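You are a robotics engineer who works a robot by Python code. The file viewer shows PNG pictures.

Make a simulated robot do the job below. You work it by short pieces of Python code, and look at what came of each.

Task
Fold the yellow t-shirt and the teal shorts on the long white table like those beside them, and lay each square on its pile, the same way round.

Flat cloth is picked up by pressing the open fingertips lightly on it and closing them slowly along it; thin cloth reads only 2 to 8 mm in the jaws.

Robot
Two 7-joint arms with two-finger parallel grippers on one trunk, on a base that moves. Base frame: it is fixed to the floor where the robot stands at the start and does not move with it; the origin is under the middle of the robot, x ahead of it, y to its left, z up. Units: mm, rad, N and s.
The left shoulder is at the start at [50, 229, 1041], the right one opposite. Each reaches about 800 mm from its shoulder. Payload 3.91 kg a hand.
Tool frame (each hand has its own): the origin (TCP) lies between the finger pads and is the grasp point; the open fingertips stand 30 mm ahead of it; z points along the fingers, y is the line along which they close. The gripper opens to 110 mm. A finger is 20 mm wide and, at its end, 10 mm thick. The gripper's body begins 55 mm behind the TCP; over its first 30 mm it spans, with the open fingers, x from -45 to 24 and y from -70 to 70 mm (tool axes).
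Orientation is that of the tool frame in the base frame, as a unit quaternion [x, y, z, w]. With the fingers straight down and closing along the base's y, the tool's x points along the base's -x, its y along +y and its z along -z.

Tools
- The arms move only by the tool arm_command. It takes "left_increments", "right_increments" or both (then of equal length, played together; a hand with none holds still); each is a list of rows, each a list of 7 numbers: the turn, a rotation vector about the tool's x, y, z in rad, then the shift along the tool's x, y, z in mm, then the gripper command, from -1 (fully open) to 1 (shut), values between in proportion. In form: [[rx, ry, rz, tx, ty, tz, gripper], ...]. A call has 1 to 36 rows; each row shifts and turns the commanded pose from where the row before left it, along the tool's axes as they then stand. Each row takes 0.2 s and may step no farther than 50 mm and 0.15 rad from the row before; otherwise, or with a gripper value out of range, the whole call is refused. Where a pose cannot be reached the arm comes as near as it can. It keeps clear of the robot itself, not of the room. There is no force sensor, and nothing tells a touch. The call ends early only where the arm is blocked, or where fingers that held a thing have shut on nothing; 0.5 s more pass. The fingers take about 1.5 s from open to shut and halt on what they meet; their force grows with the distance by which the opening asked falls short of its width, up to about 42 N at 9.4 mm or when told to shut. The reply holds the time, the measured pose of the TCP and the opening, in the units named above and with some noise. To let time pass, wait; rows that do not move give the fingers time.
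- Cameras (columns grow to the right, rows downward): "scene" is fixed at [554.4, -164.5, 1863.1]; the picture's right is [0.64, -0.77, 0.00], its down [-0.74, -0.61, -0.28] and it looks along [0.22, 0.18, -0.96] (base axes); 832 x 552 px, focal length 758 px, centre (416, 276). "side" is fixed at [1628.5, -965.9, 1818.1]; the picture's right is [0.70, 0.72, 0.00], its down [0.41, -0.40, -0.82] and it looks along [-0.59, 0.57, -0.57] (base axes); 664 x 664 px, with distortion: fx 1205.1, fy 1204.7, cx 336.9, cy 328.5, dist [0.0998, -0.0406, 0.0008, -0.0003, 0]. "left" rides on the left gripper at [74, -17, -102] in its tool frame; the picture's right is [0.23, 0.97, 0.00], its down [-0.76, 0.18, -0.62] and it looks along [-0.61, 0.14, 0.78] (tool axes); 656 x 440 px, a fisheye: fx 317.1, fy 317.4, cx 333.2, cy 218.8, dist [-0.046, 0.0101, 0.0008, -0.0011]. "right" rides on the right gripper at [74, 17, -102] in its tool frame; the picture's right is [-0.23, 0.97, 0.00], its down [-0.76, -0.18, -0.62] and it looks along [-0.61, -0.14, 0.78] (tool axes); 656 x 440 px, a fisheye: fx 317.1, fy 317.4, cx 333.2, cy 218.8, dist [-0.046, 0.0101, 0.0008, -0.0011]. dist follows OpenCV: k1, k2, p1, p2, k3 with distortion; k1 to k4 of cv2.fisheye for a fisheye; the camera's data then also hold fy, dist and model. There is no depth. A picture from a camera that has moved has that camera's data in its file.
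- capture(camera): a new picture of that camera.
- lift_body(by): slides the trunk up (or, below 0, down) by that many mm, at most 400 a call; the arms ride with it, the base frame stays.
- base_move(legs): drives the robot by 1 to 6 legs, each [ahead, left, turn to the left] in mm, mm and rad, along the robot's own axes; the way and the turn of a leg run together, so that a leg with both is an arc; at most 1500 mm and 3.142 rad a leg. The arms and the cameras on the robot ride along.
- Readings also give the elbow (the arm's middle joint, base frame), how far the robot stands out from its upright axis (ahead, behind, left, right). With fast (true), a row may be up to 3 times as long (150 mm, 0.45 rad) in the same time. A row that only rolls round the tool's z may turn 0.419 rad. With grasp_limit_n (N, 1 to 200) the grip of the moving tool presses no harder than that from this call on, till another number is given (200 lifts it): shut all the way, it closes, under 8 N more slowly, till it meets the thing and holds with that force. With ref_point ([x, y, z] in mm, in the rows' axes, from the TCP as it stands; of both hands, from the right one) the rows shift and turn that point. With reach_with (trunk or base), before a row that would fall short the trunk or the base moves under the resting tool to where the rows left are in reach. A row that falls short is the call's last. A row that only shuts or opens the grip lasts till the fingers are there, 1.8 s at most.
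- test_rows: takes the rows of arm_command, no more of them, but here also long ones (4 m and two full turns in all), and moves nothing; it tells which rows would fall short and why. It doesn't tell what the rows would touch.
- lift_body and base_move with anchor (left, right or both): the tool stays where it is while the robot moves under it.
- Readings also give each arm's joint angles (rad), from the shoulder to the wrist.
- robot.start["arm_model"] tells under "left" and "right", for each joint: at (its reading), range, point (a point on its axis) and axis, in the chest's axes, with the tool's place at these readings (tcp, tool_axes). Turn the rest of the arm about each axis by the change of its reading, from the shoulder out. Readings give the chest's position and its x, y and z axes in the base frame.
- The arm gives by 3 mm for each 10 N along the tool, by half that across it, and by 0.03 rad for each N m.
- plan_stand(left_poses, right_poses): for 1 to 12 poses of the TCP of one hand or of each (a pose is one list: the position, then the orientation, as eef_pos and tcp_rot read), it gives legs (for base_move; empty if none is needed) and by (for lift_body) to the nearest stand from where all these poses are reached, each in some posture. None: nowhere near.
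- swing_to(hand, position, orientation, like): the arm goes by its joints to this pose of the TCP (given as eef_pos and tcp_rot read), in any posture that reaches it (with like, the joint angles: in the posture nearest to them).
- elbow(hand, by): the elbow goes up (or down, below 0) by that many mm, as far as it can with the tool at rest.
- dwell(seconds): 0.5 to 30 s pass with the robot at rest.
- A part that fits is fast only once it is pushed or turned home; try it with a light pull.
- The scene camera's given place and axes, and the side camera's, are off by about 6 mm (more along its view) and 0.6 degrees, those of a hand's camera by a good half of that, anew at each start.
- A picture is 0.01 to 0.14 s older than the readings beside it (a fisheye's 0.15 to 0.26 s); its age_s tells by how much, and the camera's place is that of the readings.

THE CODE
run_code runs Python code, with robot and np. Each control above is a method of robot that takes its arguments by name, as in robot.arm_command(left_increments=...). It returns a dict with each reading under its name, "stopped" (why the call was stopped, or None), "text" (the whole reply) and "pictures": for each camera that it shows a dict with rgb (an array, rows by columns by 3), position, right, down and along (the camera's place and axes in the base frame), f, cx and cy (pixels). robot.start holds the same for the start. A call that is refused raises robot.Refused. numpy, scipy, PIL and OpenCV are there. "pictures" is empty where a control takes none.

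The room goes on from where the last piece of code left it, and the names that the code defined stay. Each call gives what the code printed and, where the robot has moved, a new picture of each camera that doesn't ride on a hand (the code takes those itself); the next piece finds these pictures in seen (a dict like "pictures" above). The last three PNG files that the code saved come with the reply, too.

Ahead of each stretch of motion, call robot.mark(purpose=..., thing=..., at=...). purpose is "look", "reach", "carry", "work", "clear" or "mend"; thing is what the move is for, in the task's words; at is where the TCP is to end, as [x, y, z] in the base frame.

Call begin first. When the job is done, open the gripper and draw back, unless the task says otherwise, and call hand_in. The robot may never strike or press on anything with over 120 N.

Request:
begin()

```text
The code runs in /workdir/runs/start0.
time_s: 0.0
left_eef_pos: [421.8, 286.1, 1048.6]
left_tcp_rot: [0.0, 1.0, -0.002, -0.003]
left_width: 110.0
left_joint angles: [2.447, 0.923, -2.094, 1.731, -1.045, 1.709, -2.435]
left_elbow: [186.0, 466.0, 1189.0]
right_eef_pos: [333.7, -121.9, 1078.2]
right_tcp_rot: [0.002, 1.0, 0.003, -0.004]
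right_width: 110.0
right_joint angles: [2.323, 0.66, -1.663, 1.932, -0.876, 1.702, -1.843]
right_elbow: [239.0, -402.9, 1215.0]
trunk travel left (down, up): [-261.0, 242.0]
robot x, y, heading: [1.5, -1.3, -0.0]
stands out: [470.0, 300.0, 540.0, 460.0]
chest position: [-0.1, -0.2, 1040.4]
chest axes: [[1.0, 0.0, 0.0], [0.0, 1.0, 0.0], [0.0, 0.0, 1.0]]
at 0 s; pictures: scene, side
```

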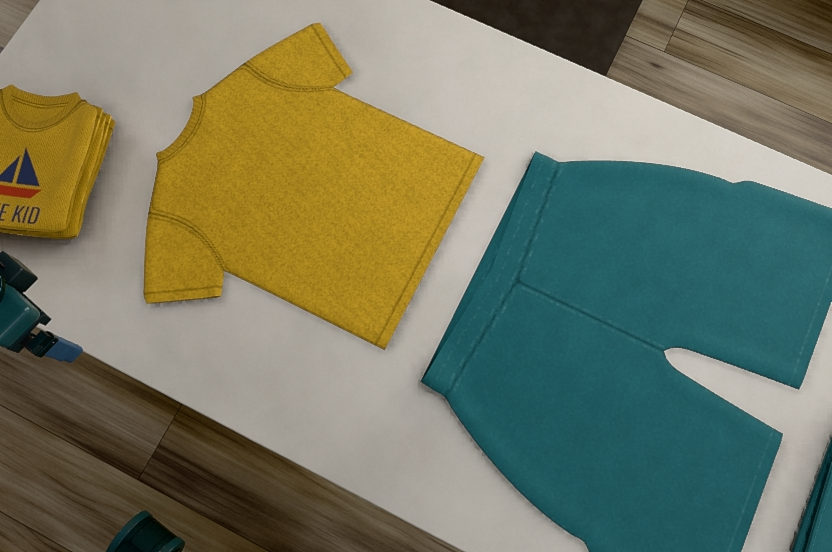

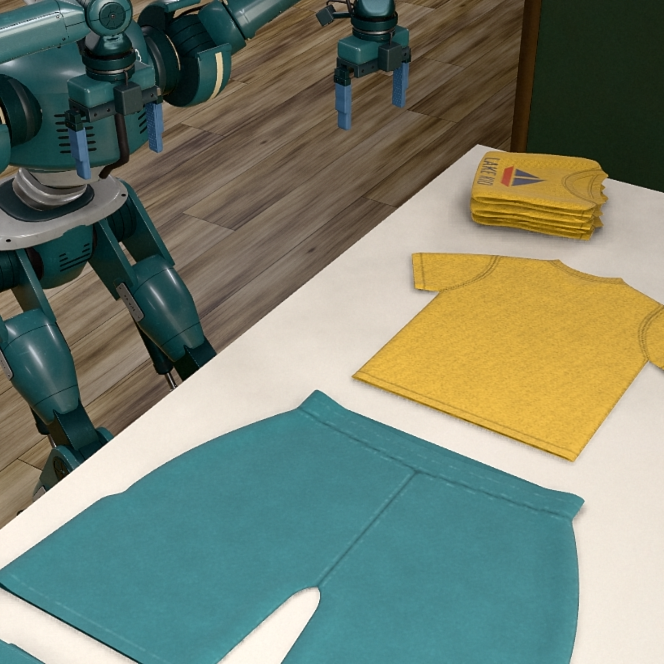

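```python
import os, json
from PIL import Image
print(os.getcwd())
for k,v in robot.start.items():
    if k!='pictures' and k!='text': print(k, v)
for c,p in robot.start['pictures'].items():
    print(c,{k:v for k,v in p.items() if k!='rgb'})
P={}
for c in ['left','right']:
    r=robot.capture(camera=c)
    p=r['pictures'][c]; P[c]=p
    print(c,{k:v for k,v in p.items() if k!='rgb'})
    Image.fromarray(p['rgb']).resize((1312,880),Image.LANCZOS).save(f'{c}.png')
print([m for m in dir(robot) if not m.startswith('_')])
```

```text
/workdir/runs/start0
stopped None
time_s 0.0
left_eef_pos [421.8, 286.1, 1048.6]
left_tcp_rot [0.0, 1.0, -0.002, -0.003]
left_width 110.0
left_joint angles [2.447, 0.923, -2.094, 1.731, -1.045, 1.709, -2.435]
left_elbow [186.0, 466.0, 1189.0]
right_eef_pos [333.7, -121.9, 1078.2]
right_tcp_rot [0.002, 1.0, 0.003, -0.004]
right_width 110.0
right_joint angles [2.323, 0.66, -1.663, 1.932, -0.876, 1.702, -1.843]
right_elbow [239.0, -402.9, 1215.0]
trunk travel left (down, up) [-261.0, 242.0]
robot x, y, heading [1.5, -1.3, -0.0]
stands out [470.0, 300.0, 540.0, 460.0]
chest position [-0.1, -0.2, 1040.4]
chest axes [[1.0, 0.0, 0.0], [0.0, 1.0, 0.0], [0.0, 0.0, 1.0]]
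arm_model {'left': {'at': [2.44695, 0.92258, -2.09405, 1.73049, -1.04598, 1.7078, -2.43526], 'range': [[-1.15192, 2.96706], [-0.40143, 2.56563], [-2.56563, 2.56563], [0.03491, 2.51327], [-2.86234, 2.86234], [-2.00713, 2.00713], [-3.00197, 3.00197]], 'point': [[50.0, 164.6, 0.0], [50.0, 229.0, 0.0], [85.9, 303.1, 43.1], [186.3, 465.7, 148.0], [268.9, 418.0, 170.7], [422.8, 286.8, 198.1], [422.4, 286.7, 143.1]], 'axis': [[0.0, -1.0, 0.0], [-0.7683, 0.0, 0.64], [-0.3864, -0.7972, -0.4638], [0.4105, 0.3017, -0.8605], [-0.754, 0.643, -0.1342], [0.6495, 0.7603, -0.0059], [0.0056, 0.0029, 1.0]], 'slides': [False, False, False, False, False, False, False], 'tcp': [421.7, 286.3, 8.1], 'tool_axes': [[-1.0, 0.0006, 0.0056], [0.0006, 1.0, -0.0029], [-0.0056, -0.0029, -1.0]]}, 'right': {'at': [2.32251, 0.65956, -1.6626, 1.93243, -0.87563, 1.70239, -1.84272], 'range': [[-1.15192, 2.96706], [-0.40143, 2.56563], [-2.56563, 2.56563], [0.03491, 2.51327], [-2.86234, 2.86234], [-2.00713, 2.00713], [-3.00197, 3.00197]], 'point': [[50.0, -164.6, 0.0], [50.0, -229.0, 0.0], [103.7, -286.0, 50.2], [239.1, -403.2, 174.3], [279.6, -317.6, 199.9], [334.9, -123.3, 227.7], [334.5, -122.9, 172.7]], 'axis': [[0.0, -1.0, 0.0], [0.6829, 0.0, -0.7305], [0.5773, -0.6128, 0.5397], [-0.639, 0.0724, 0.7658], [0.2712, 0.9528, 0.1362], [-0.9621, 0.2727, 0.0079], [-0.0062, 0.0071, -1.0]], 'slides': [False, False, False, False, False, False, False], 'tcp': [333.7, -121.9, 37.7], 'tool_axes': [[-1.0, 0.0042, 0.0062], [0.0043, 1.0, 0.0071], [-0.0062, 0.0071, -1.0]]}}
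scene {'position': array([ 554.4, -164.5, 1863.1]), 'right': array([ 0.6379, -0.7701,  0.    ]), 'down': array([-0.7394, -0.6125, -0.2797]), 'along': array([ 0.2154,  0.1784, -0.9601]), 'f': 758.3, 'cx': 416.0, 'cy': 276.0, 'age_s': 0.027}
right {'position': array([ 260.5, -103.8, 1181. ]), 'right': array([0.2307, 0.9731, 0.0052]), 'down': array([ 0.7648, -0.1846,  0.6173]), 'along': array([ 0.6015, -0.1384, -0.7868]), 'f': 317.1, 'cx': 333.2, 'cy': 218.8, 'fy': 317.4, 'dist': array([-0.046 ,  0.0101,  0.0008, -0.0011]), 'model': 'fisheye', 'age_s': 0.186}
left {'position': array([ 348.7,  269.8, 1150.7]), 'right': array([-0.227 ,  0.9739, -0.0018]), 'down': array([0.7653, 0.1796, 0.6181]), 'along': array([ 0.6023,  0.139 , -0.7861]), 'f': 317.1, 'cx': 333.2, 'cy': 218.8, 'fy': 317.4, 'dist': array([-0.046 ,  0.0101,  0.0008, -0.0011]), 'model': 'fisheye', 'age_s': 0.231}
side {'position': array([1628.5, -965.9, 1818.1]), 'right': array([0.6979, 0.7162, 0.    ]), 'down': array([ 0.4067, -0.3963, -0.8231]), 'along': array([-0.5895,  0.5744, -0.5679]), 'f': 1205.1, 'cx': 336.9, 'cy': 328.5, 'fy': 1204.7, 'dist': array([ 0.0998, -0.0406,  0.0008, -0.0003,  0.    ]), 'model': 'radial', 'age_s': 0.02}
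left {'position': array([ 348.7,  269.8, 1150.7]), 'right': array([-0.227 ,  0.9739, -0.0018]), 'down': array([0.7653, 0.1796, 0.6181]), 'along': array([ 0.6023,  0.139 , -0.7861]), 'f': 317.1, 'cx': 333.2, 'cy': 218.8, 'fy': 317.4, 'dist': array([-0.046 ,  0.0101,  0.0008, -0.0011]), 'model': 'fisheye', 'age_s': 0.231}
right {'position': array([ 260.5, -103.8, 1181. ]), 'right': array([0.2307, 0.9731, 0.0052]), 'down': array([ 0.7648, -0.1846,  0.6173]), 'along': array([ 0.6015, -0.1384, -0.7868]), 'f': 317.1, 'cx': 333.2, 'cy': 218.8, 'fy': 317.4, 'dist': array([-0.046 ,  0.0101,  0.0008, -0.0011]), 'model': 'fisheye', 'age_s': 0.186}
['Refused', 'start']
at 0 s; pictures: left.png, right.png
```

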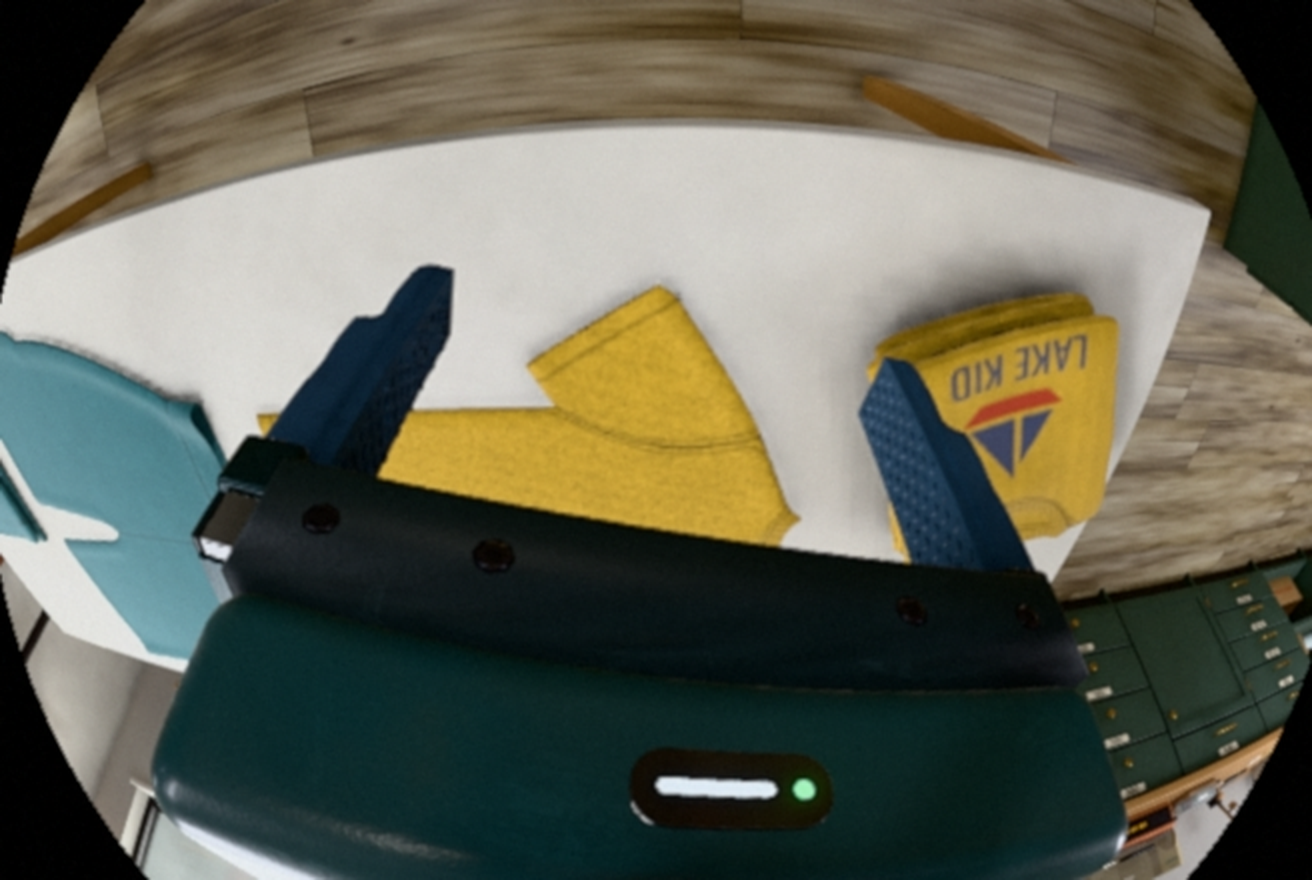

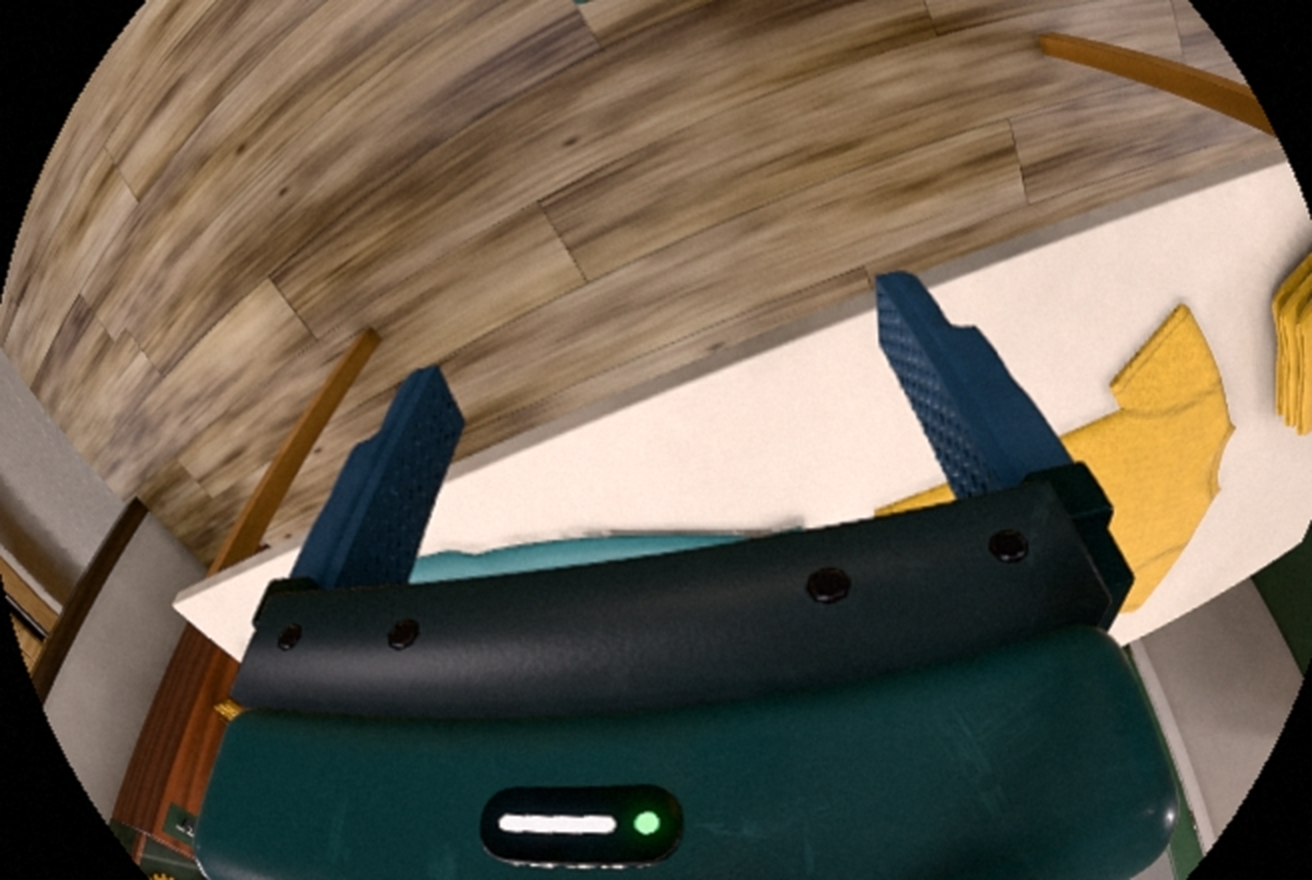

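```python
lib = r'''
import numpy as np, cv2
from PIL import Image, ImageDraw
from scipy.spatial.transform import Rotation as Rot, Slerp
def camK(p):
    return np.array([[p['f'],0,p['cx']],[0,p.get('fy',p['f']),p['cy']],[0,0,1.]])
def camR(p):
    return np.stack([p['right'],p['down'],p['along']],1).astype(float)
def rays(p,uv):
    uv=np.asarray(uv,float).reshape(-1,1,2)
    K=camK(p); m=p.get('model')
    if m=='fisheye':
        x=(uv[:,0,0]-K[0,2])/K[0,0]; y=(uv[:,0,1]-K[1,2])/K[1,1]
        td=np.hypot(x,y); k=p['dist']; t=td.copy()
        for _ in range(20):
            f=t*(1+k[0]*t**2+k[1]*t**4+k[2]*t**6+k[3]*t**8)-td
            df=1+3*k[0]*t**2+5*k[1]*t**4+7*k[2]*t**6+9*k[3]*t**8
            t=t-f/df
        s=np.sin(t)/np.maximum(td,1e-9)
        d=np.stack([x*s,y*s,np.cos(t)],1)
    else:
        n=cv2.undistortPoints(uv,K,np.asarray(p.get('dist',np.zeros(5)),float)).reshape(-1,2)
        d=np.c_[n,np.ones(len(n))]
    d=d@camR(p).T
    return d/np.linalg.norm(d,axis=1,keepdims=True)
def proj(p,X):
    X=np.asarray(X,float).reshape(-1,3)
    c=(X-p['position'])@camR(p)
    K=camK(p); m=p.get('model')
    if m=='fisheye':
        r=np.hypot(c[:,0],c[:,1]); t=np.arctan2(r,c[:,2]); k=p['dist']
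        td=t*(1+k[0]*t**2+k[1]*t**4+k[2]*t**6+k[3]*t**8)
        s=td/np.maximum(r,1e-9)
        uv=np.stack([K[0,0]*c[:,0]*s+K[0,2],K[1,1]*c[:,1]*s+K[1,2]],1)
        uv[t>1.45]=-1e4
        return uv
    x=c[:,0]/c[:,2]; y=c[:,1]/c[:,2]
    if 'dist' in p:
        k=p['dist']; r2=x*x+y*y
        g=1+k[0]*r2+k[1]*r2**2+k[4]*r2**3
        x,y=x*g+2*k[2]*x*y+k[3]*(r2+2*x*x), y*g+k[2]*(r2+2*y*y)+2*k[3]*x*y
        bad=r2>0.6
        x=np.where(bad,-100,x)
    return np.stack([K[0,0]*x+K[0,2],K[1,1]*y+K[1,2]],1)
def onz(p,uv,z):
    d=rays(p,uv); t=(z-p['position'][2])/d[:,2]
    return p['position']+d*t[:,None]
def tri(obs):
    A=np.zeros((3,3)); b=np.zeros(3)
    for p,uv in obs:
        d=rays(p,uv)[0]; M=np.eye(3)-np.outer(d,d); A+=M; b+=M@p['position']
    X=np.linalg.solve(A,b)
    return X,[np.round(np.linalg.norm(np.cross(X-p['position'],rays(p,uv)[0])),1) for p,uv in obs]
def ortho(p,z,x0,x1,y0,y1,s=1.0,grid=50,name=None,pts=None):
    # picture: up = +x, left = +y
    xs=x1-np.arange(int((x1-x0)*s))/s; ys=y1-np.arange(int((y1-y0)*s))/s
    Y,X=np.meshgrid(ys,xs)
    uv=proj(p,np.c_[X.ravel(),Y.ravel(),np.full(X.size,z)]).astype(np.float32).reshape(X.shape+(2,))
    im=cv2.remap(np.ascontiguousarray(p['rgb']),uv[...,0].copy(),uv[...,1].copy(),cv2.INTER_CUBIC)
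    raw=im.copy()
    if grid:
        ov=im.copy()
        for x in range(int(np.ceil(x0/grid))*grid,int(x1)+1,grid):
            r=int(round((x1-x)*s)); cv2.line(ov,(0,r),(im.shape[1],r),(255,0,255),1)
        for y in range(int(np.ceil(y0/grid))*grid,int(y1)+1,grid):
            c=int(round((y1-y)*s)); cv2.line(ov,(c,0),(c,im.shape[0]),(255,0,255),1)
        im=cv2.addWeighted(ov,0.3,im,0.7,0)
        for x in range(int(np.ceil(x0/grid))*grid,int(x1)+1,grid):
            r=int(round((x1-x)*s)); cv2.putText(im,str(x),(2,r-2),0,0.4,(255,0,0),1)
        for y in range(int(np.ceil(y0/grid))*grid,int(y1)+1,grid):
            c=int(round((y1-y)*s)); cv2.putText(im,str(y),(c+1,12),0,0.4,(255,0,0),1)
    if pts is not None:
        for q in pts: cv2.circle(im,(int(round((y1-q[1])*s)),int(round((x1-q[0])*s))),3,(255,0,0),-1)
    if name: Image.fromarray(im).save(name)
    return im
def crop(p,u0,v0,u1,v1,s,name=None,pts=None,gain=1.0,step=20):
    a=p['rgb'][v0:v1,u0:u1]
    im=cv2.resize(a,None,fx=s,fy=s,interpolation=cv2.INTER_CUBIC)
    im=np.clip(im.astype(float)*gain,0,255).astype(np.uint8)
    if step:
        for u in range(int(np.ceil(u0/step))*step,u1,step):
            c=int((u-u0+.5)*s); cv2.line(im,(c,0),(c,8),(255,0,0),1); cv2.putText(im,str(u),(c+1,20),0,0.35,(255,0,0),1)
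        for v in range(int(np.ceil(v0/step))*step,v1,step):
            r=int((v-v0+.5)*s); cv2.line(im,(0,r),(8,r),(255,0,0),1); cv2.putText(im,str(v),(10,r+4),0,0.35,(255,0,0),1)
    if pts is not None:
        for q in np.reshape(pts,(-1,2)): cv2.circle(im,(int((q[0]-u0+.5)*s),int((q[1]-v0+.5)*s)),2,(255,0,0),-1)
    if name: Image.fromarray(im).save(name)
    return im
'''
open('lib.py','w').write(lib); exec(lib)
np.set_printoptions(precision=1,suppress=True,linewidth=160)
S0=robot.start['pictures']['scene']; D0=robot.start['pictures']['side']; L0=P['left']; R0=P['right']
pairs={'hem near':((386,349),(352,377)),'hem far':((484,157),(574,461)),'sleeve top':((145,303),(412,253)),'sleeve low':((221,296),(416,289)),'armpit':((224,271),(441,291)),
'neck near':((157,154),(558,260)),'neck far':((194,97),(620,278)),'waist near':((421,381),(316,390)),'waist far':((536,152),(584,500)),'crotch':((665,351),(317,587)),'legin near':((782,434),(0,584))}
for k,(a,b) in pairs.items(): print(k,*tri([(S0,a),(D0,b)]))
crop(S0,0,0,500,370,2.6,'a.png'); crop(D0,440,120,640,270,6,'b.png'); crop(S0,400,130,832,552,2.6,'c.png',gain=1.3)
```

```text
hem near [679.6  -6.9 806. ] [np.float64(3.6), np.float64(3.6)]
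hem far [1000.9   70.3  805.6] [np.float64(2.8), np.float64(2.8)]
sleeve top [509.3 301.7 806. ] [np.float64(4.8), np.float64(4.8)]
sleeve low [586.9 225.8 805.7] [np.float64(3.9), np.float64(3.9)]
armpit [617.3 249.1 805.4] [np.float64(3.4), np.float64(3.4)]
neck near [686.3 455.3 805. ] [np.float64(4.7), np.float64(4.7)]
neck far [790.3 476.4 809. ] [np.float64(5.7), np.float64(5.7)]
waist near [675.7 -73.8 816.4] [np.float64(2.5), np.float64(2.5)]
waist far [1055.8   14.   811.2] [np.float64(2.2), np.float64(2.2)]
crotch [ 929.4 -311.7  804.5] [np.float64(3.1), np.float64(3.1)]
legin near [ 850.3 -539.7  935.8] [np.float64(91.7), np.float64(91.7)]
at 0 s; pictures: a.png, b.png, c.png
```

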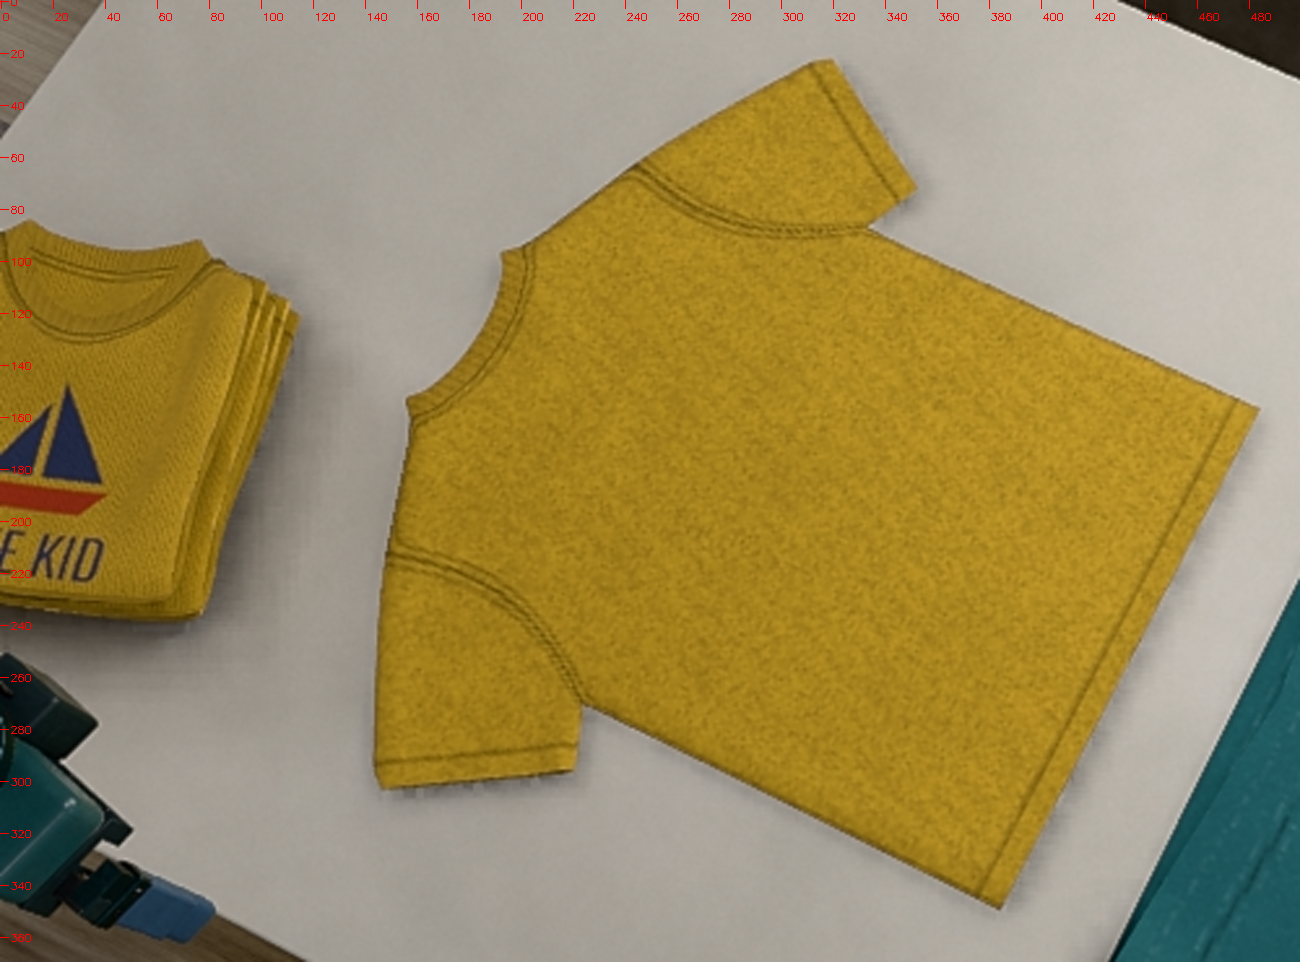

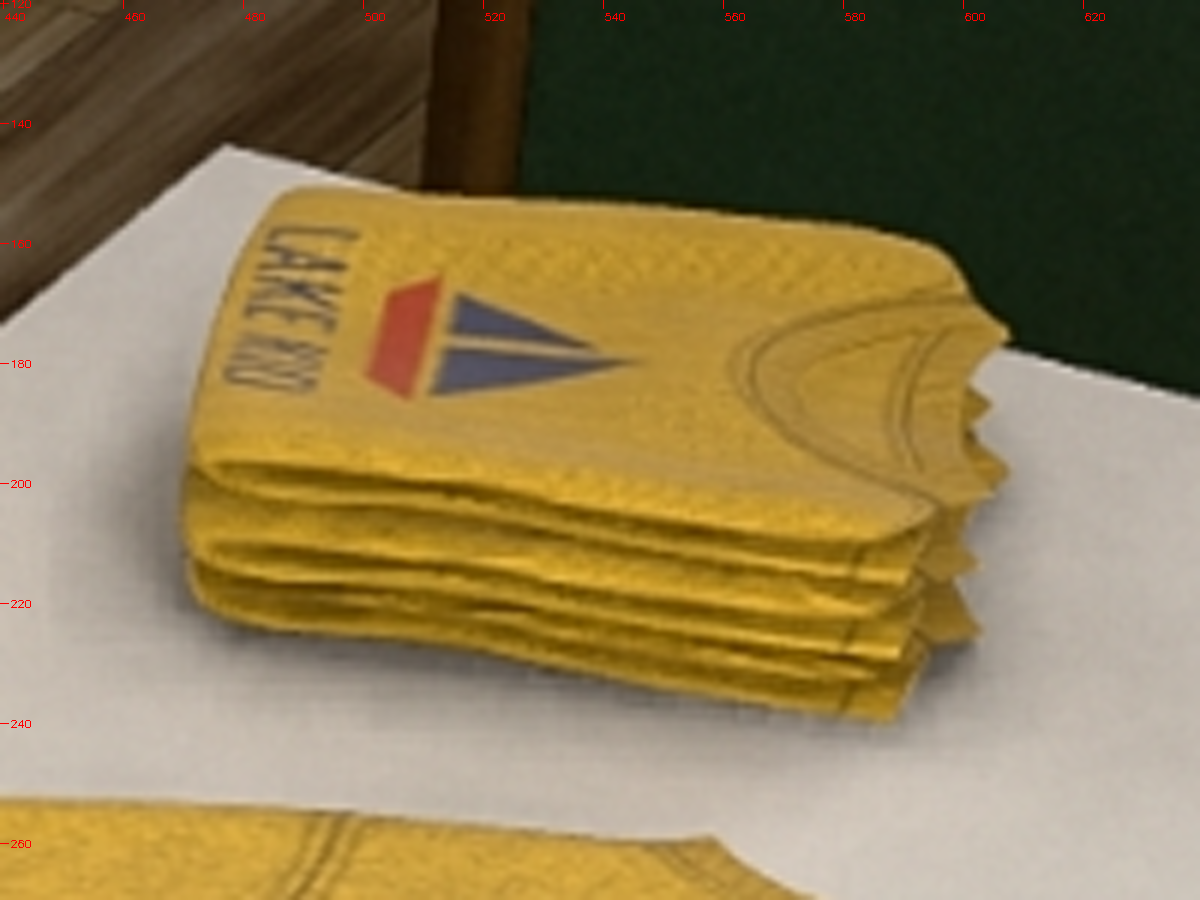

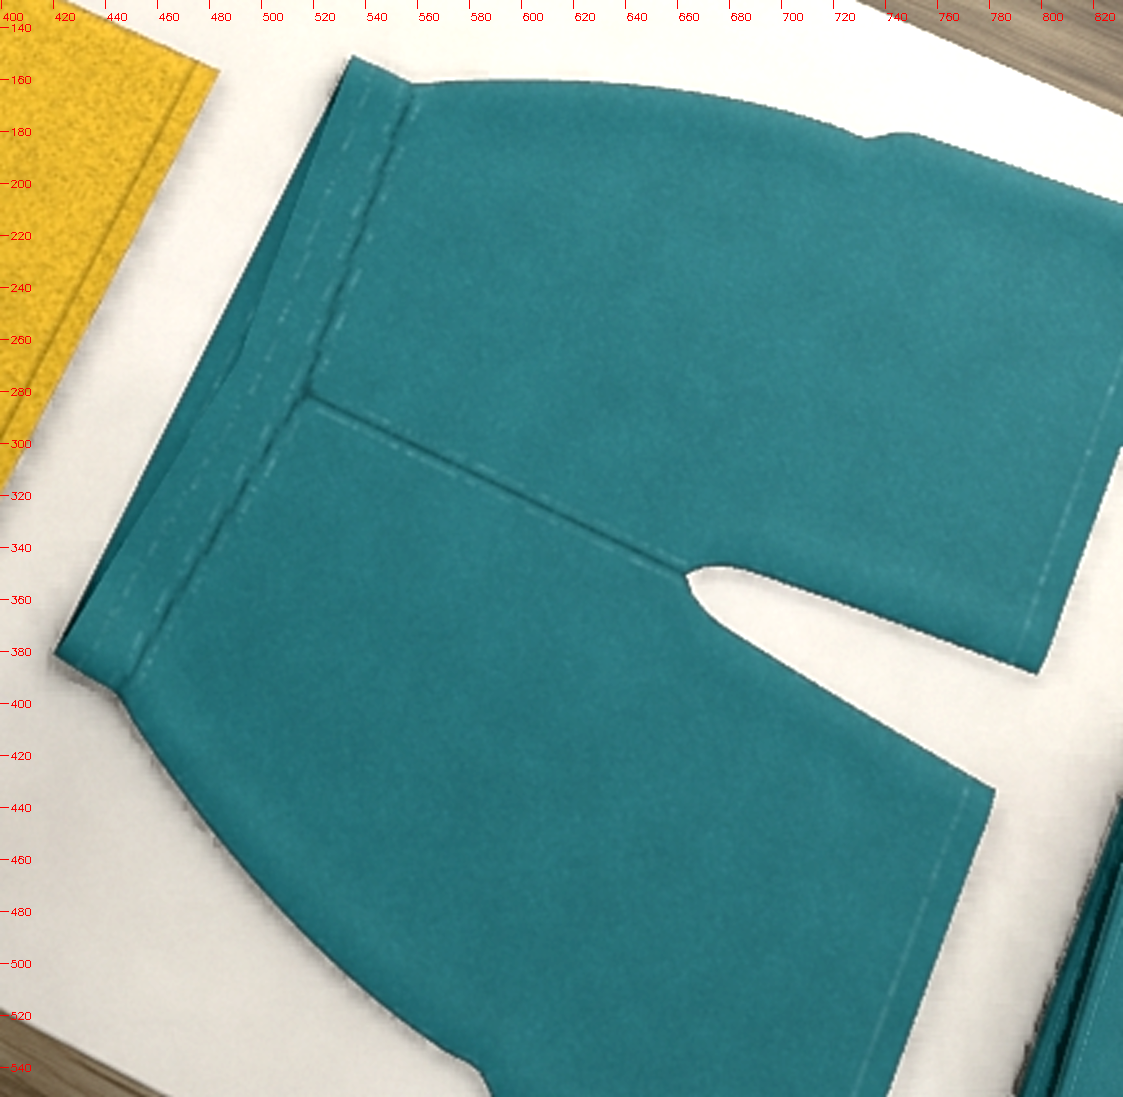

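```python
ortho(S0,805,250,1350,-900,900,0.85,100,'a.png')
ortho(D0,805,250,1350,-900,900,0.85,100,'b.png')
ortho(L0,805,250,1350,-900,900,0.85,100,'c.png');
```

```text
at 0 s; pictures: a.png, b.png, c.png
```

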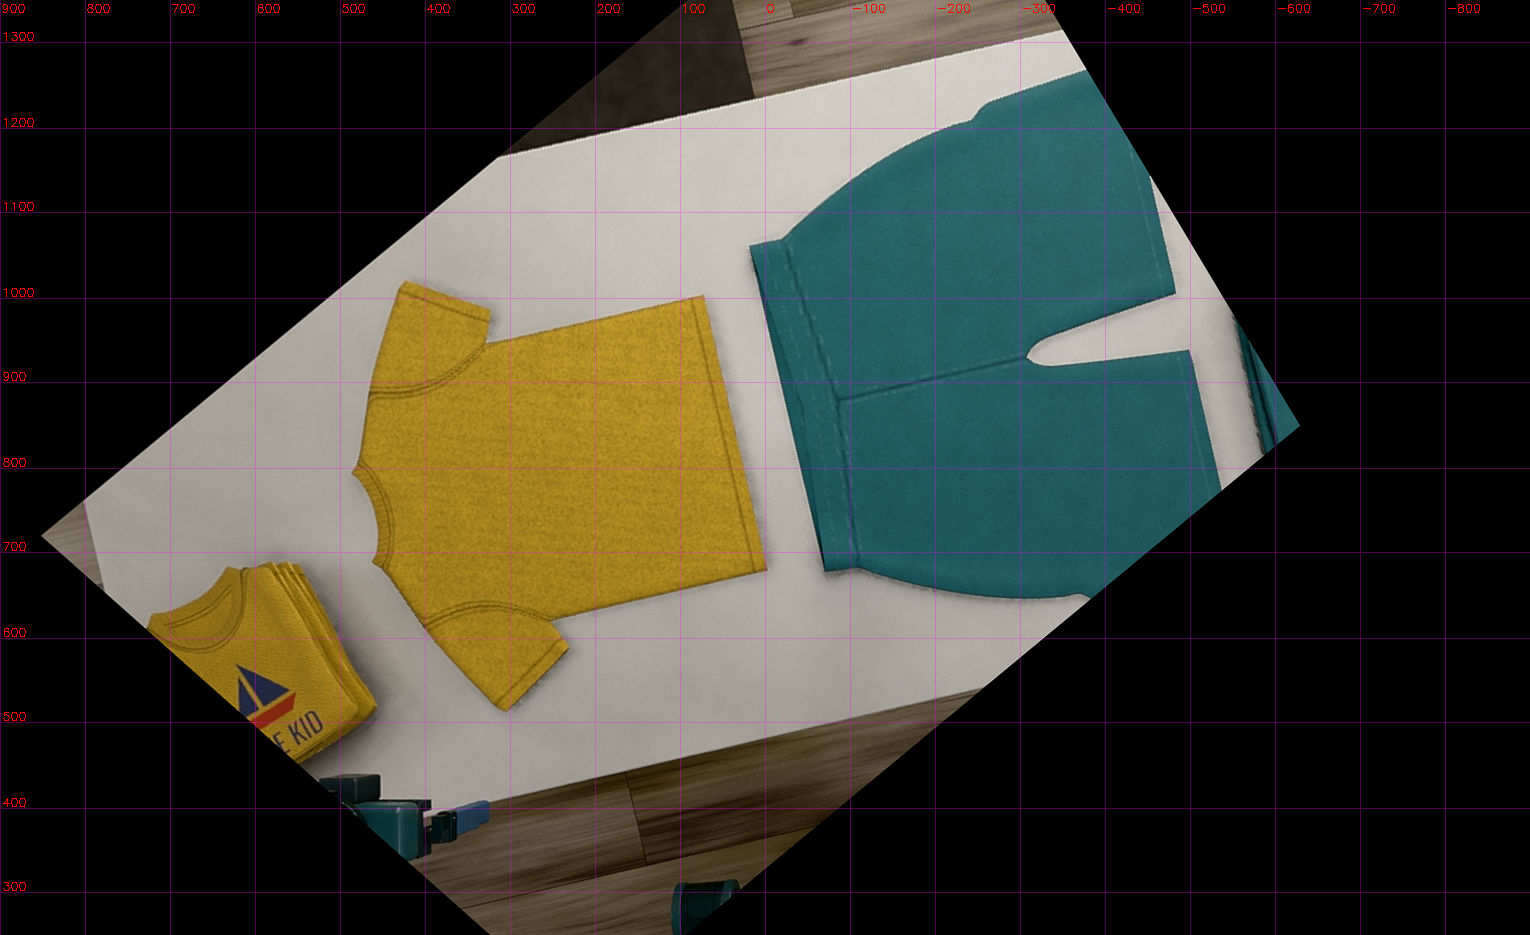

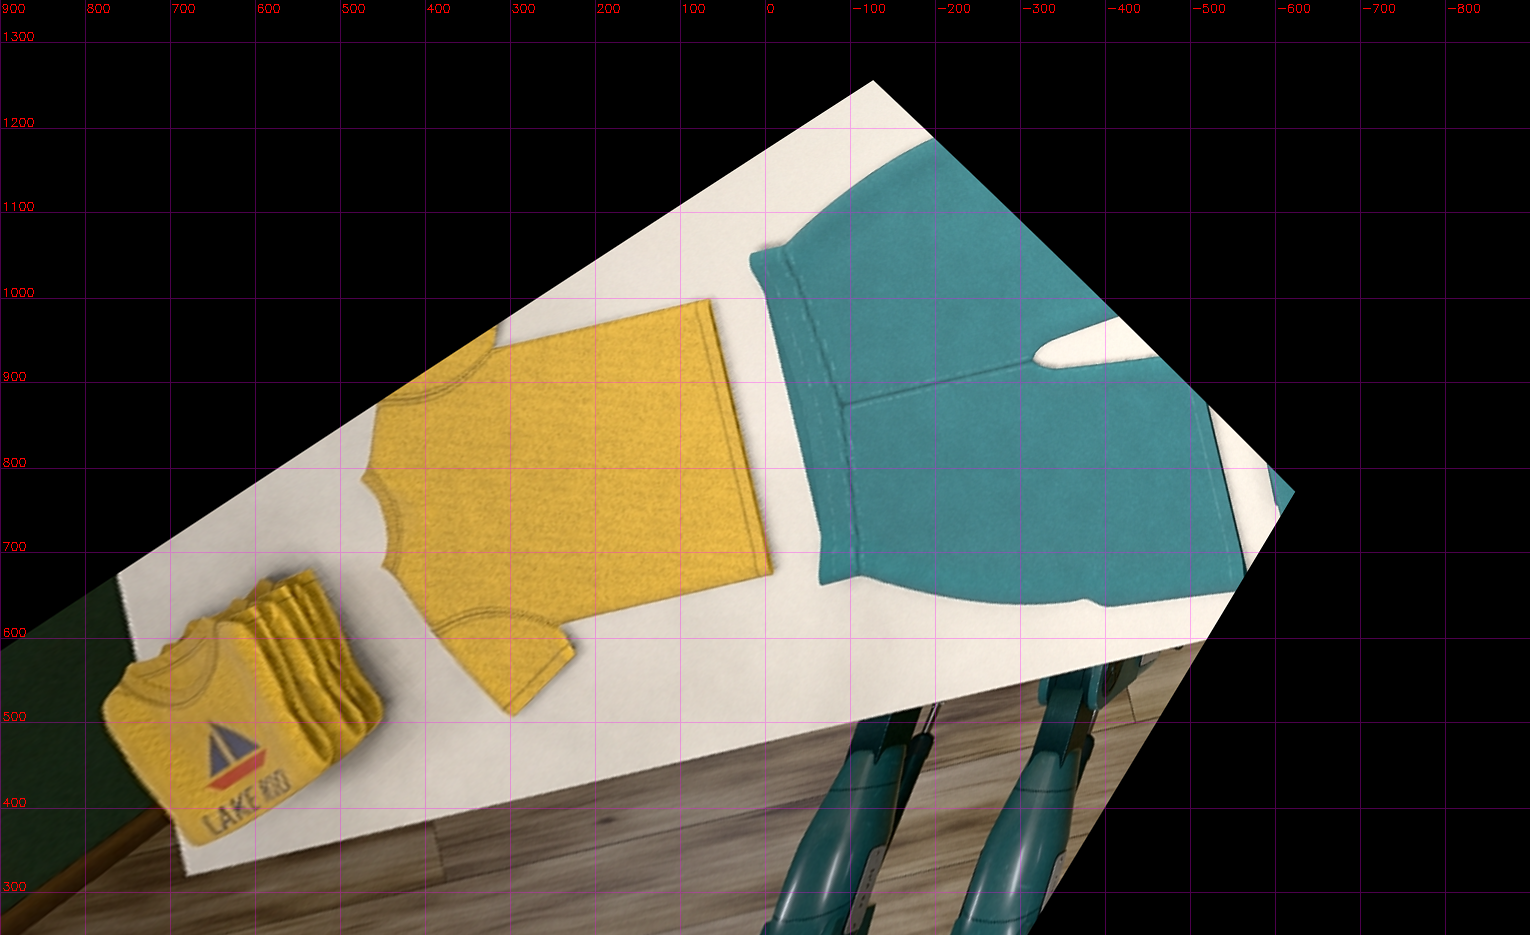

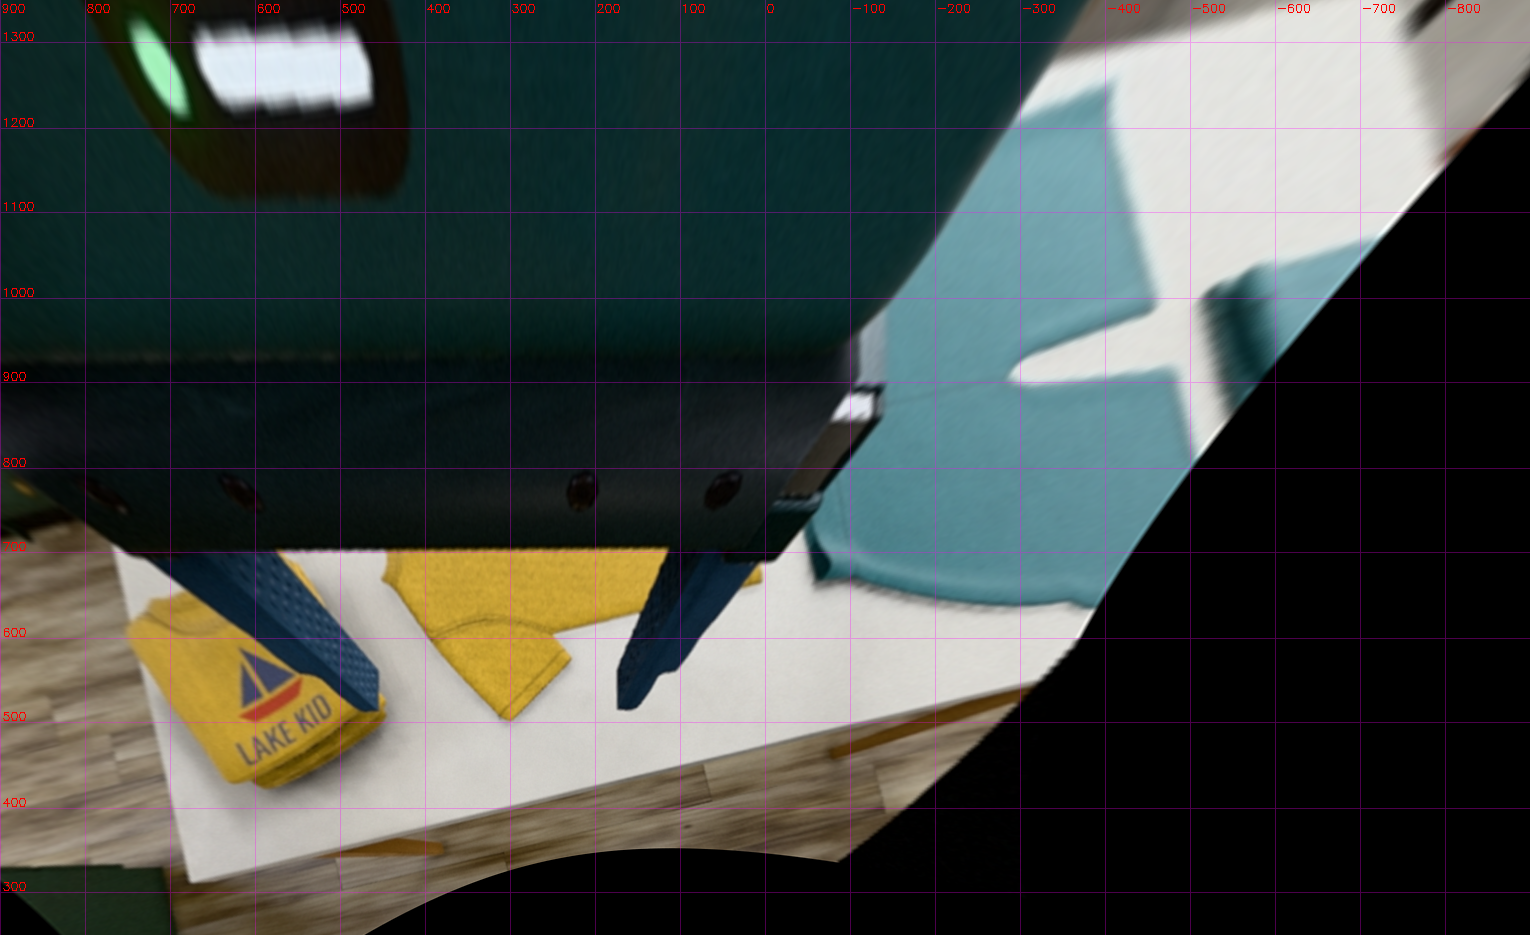

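```python
crop(L0,110,40,620,300,3,'a.png'); crop(D0,0,0,440,330,3,'b.png',gain=1.3); crop(R0,400,60,656,340,4,'c.png');
```

```text
at 0 s; pictures: a.png, b.png, c.png
```

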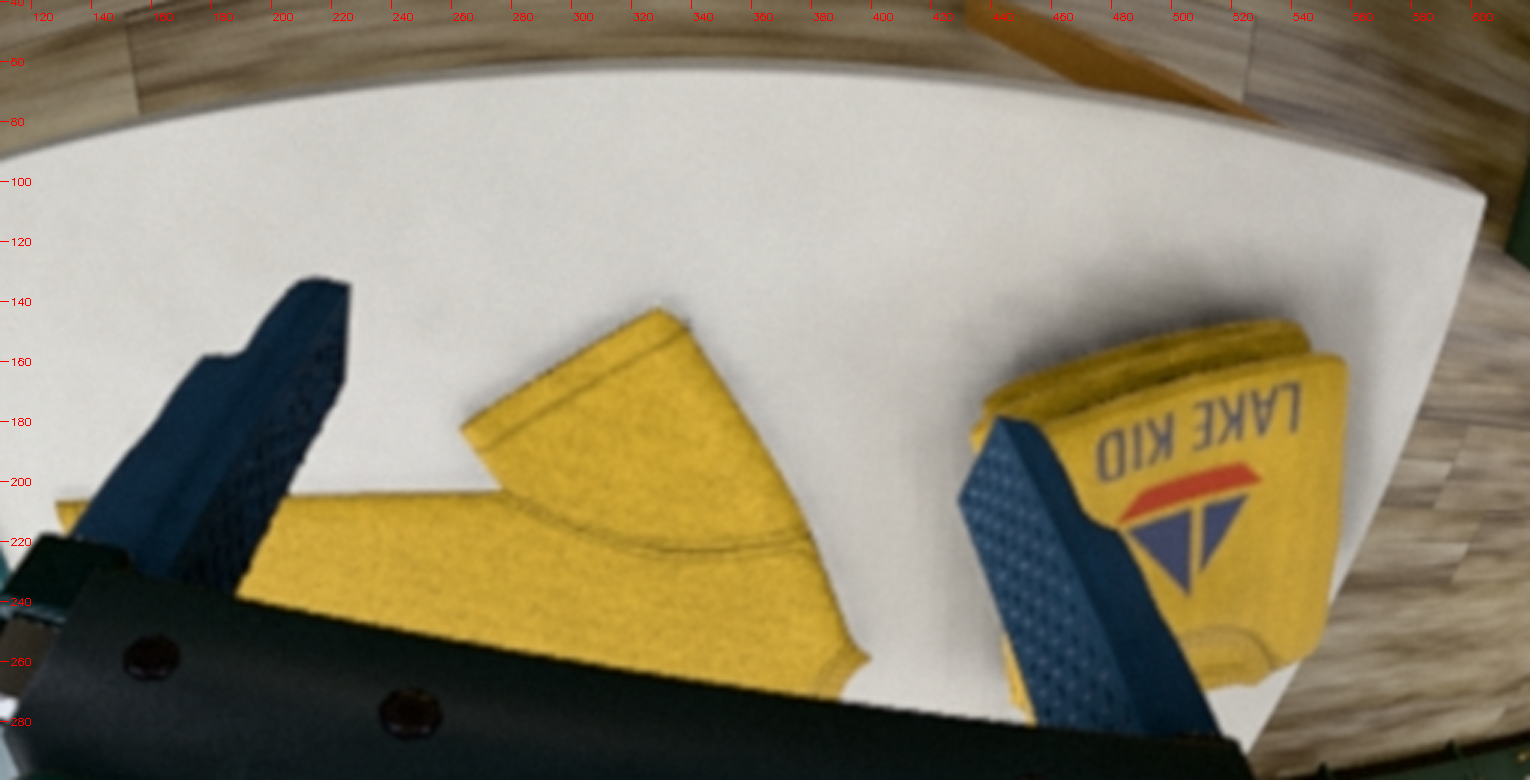

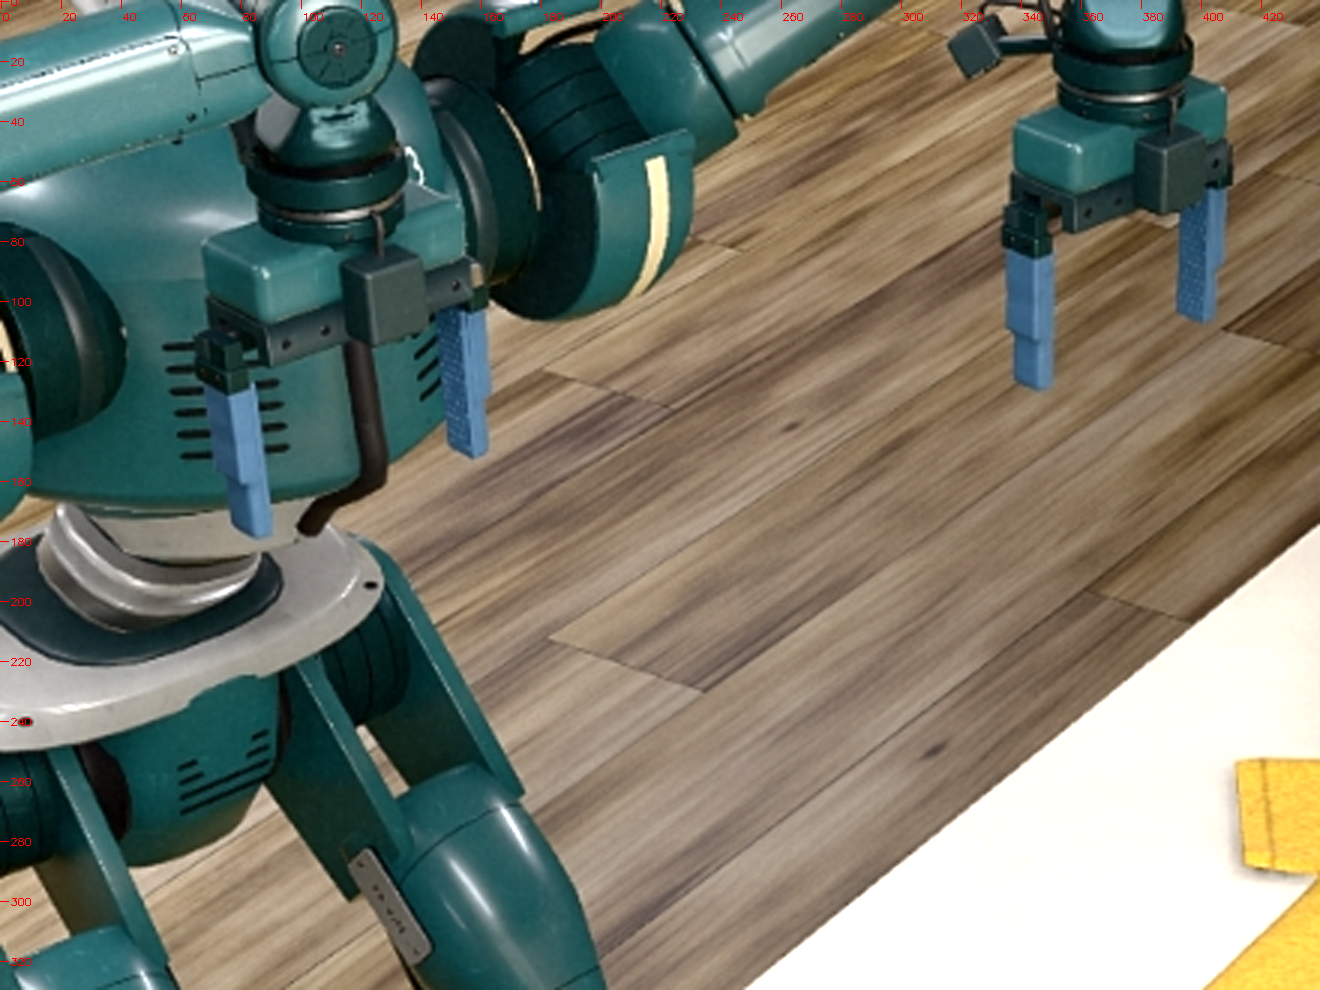

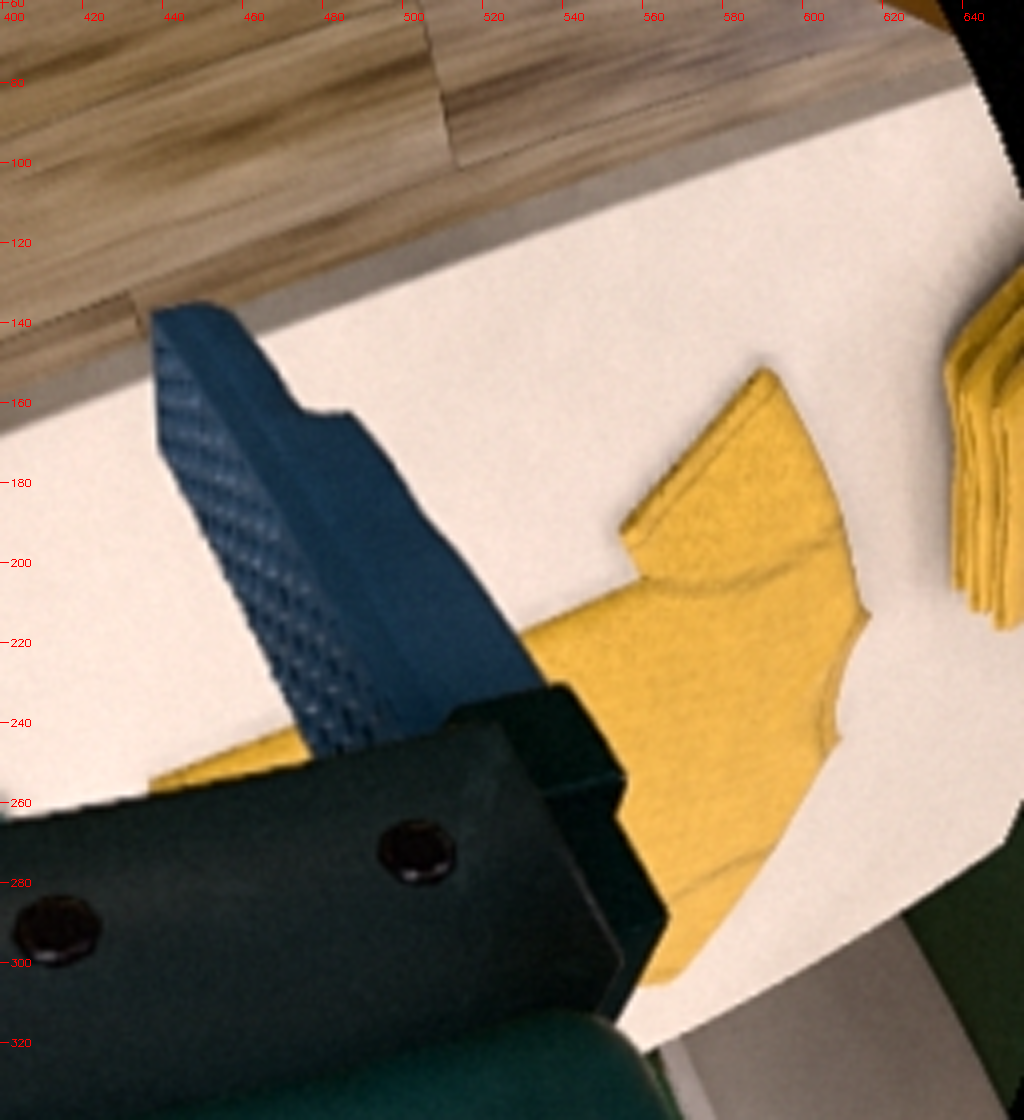

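```python
crop(D0,0,240,330,600,3.4,'a.png',gain=1.5); crop(D0,330,220,664,480,4,'b.png'); crop(S0,0,60,160,380,4,'c.png',gain=1.2);
```

```text
at 0 s; pictures: a.png, b.png, c.png
```

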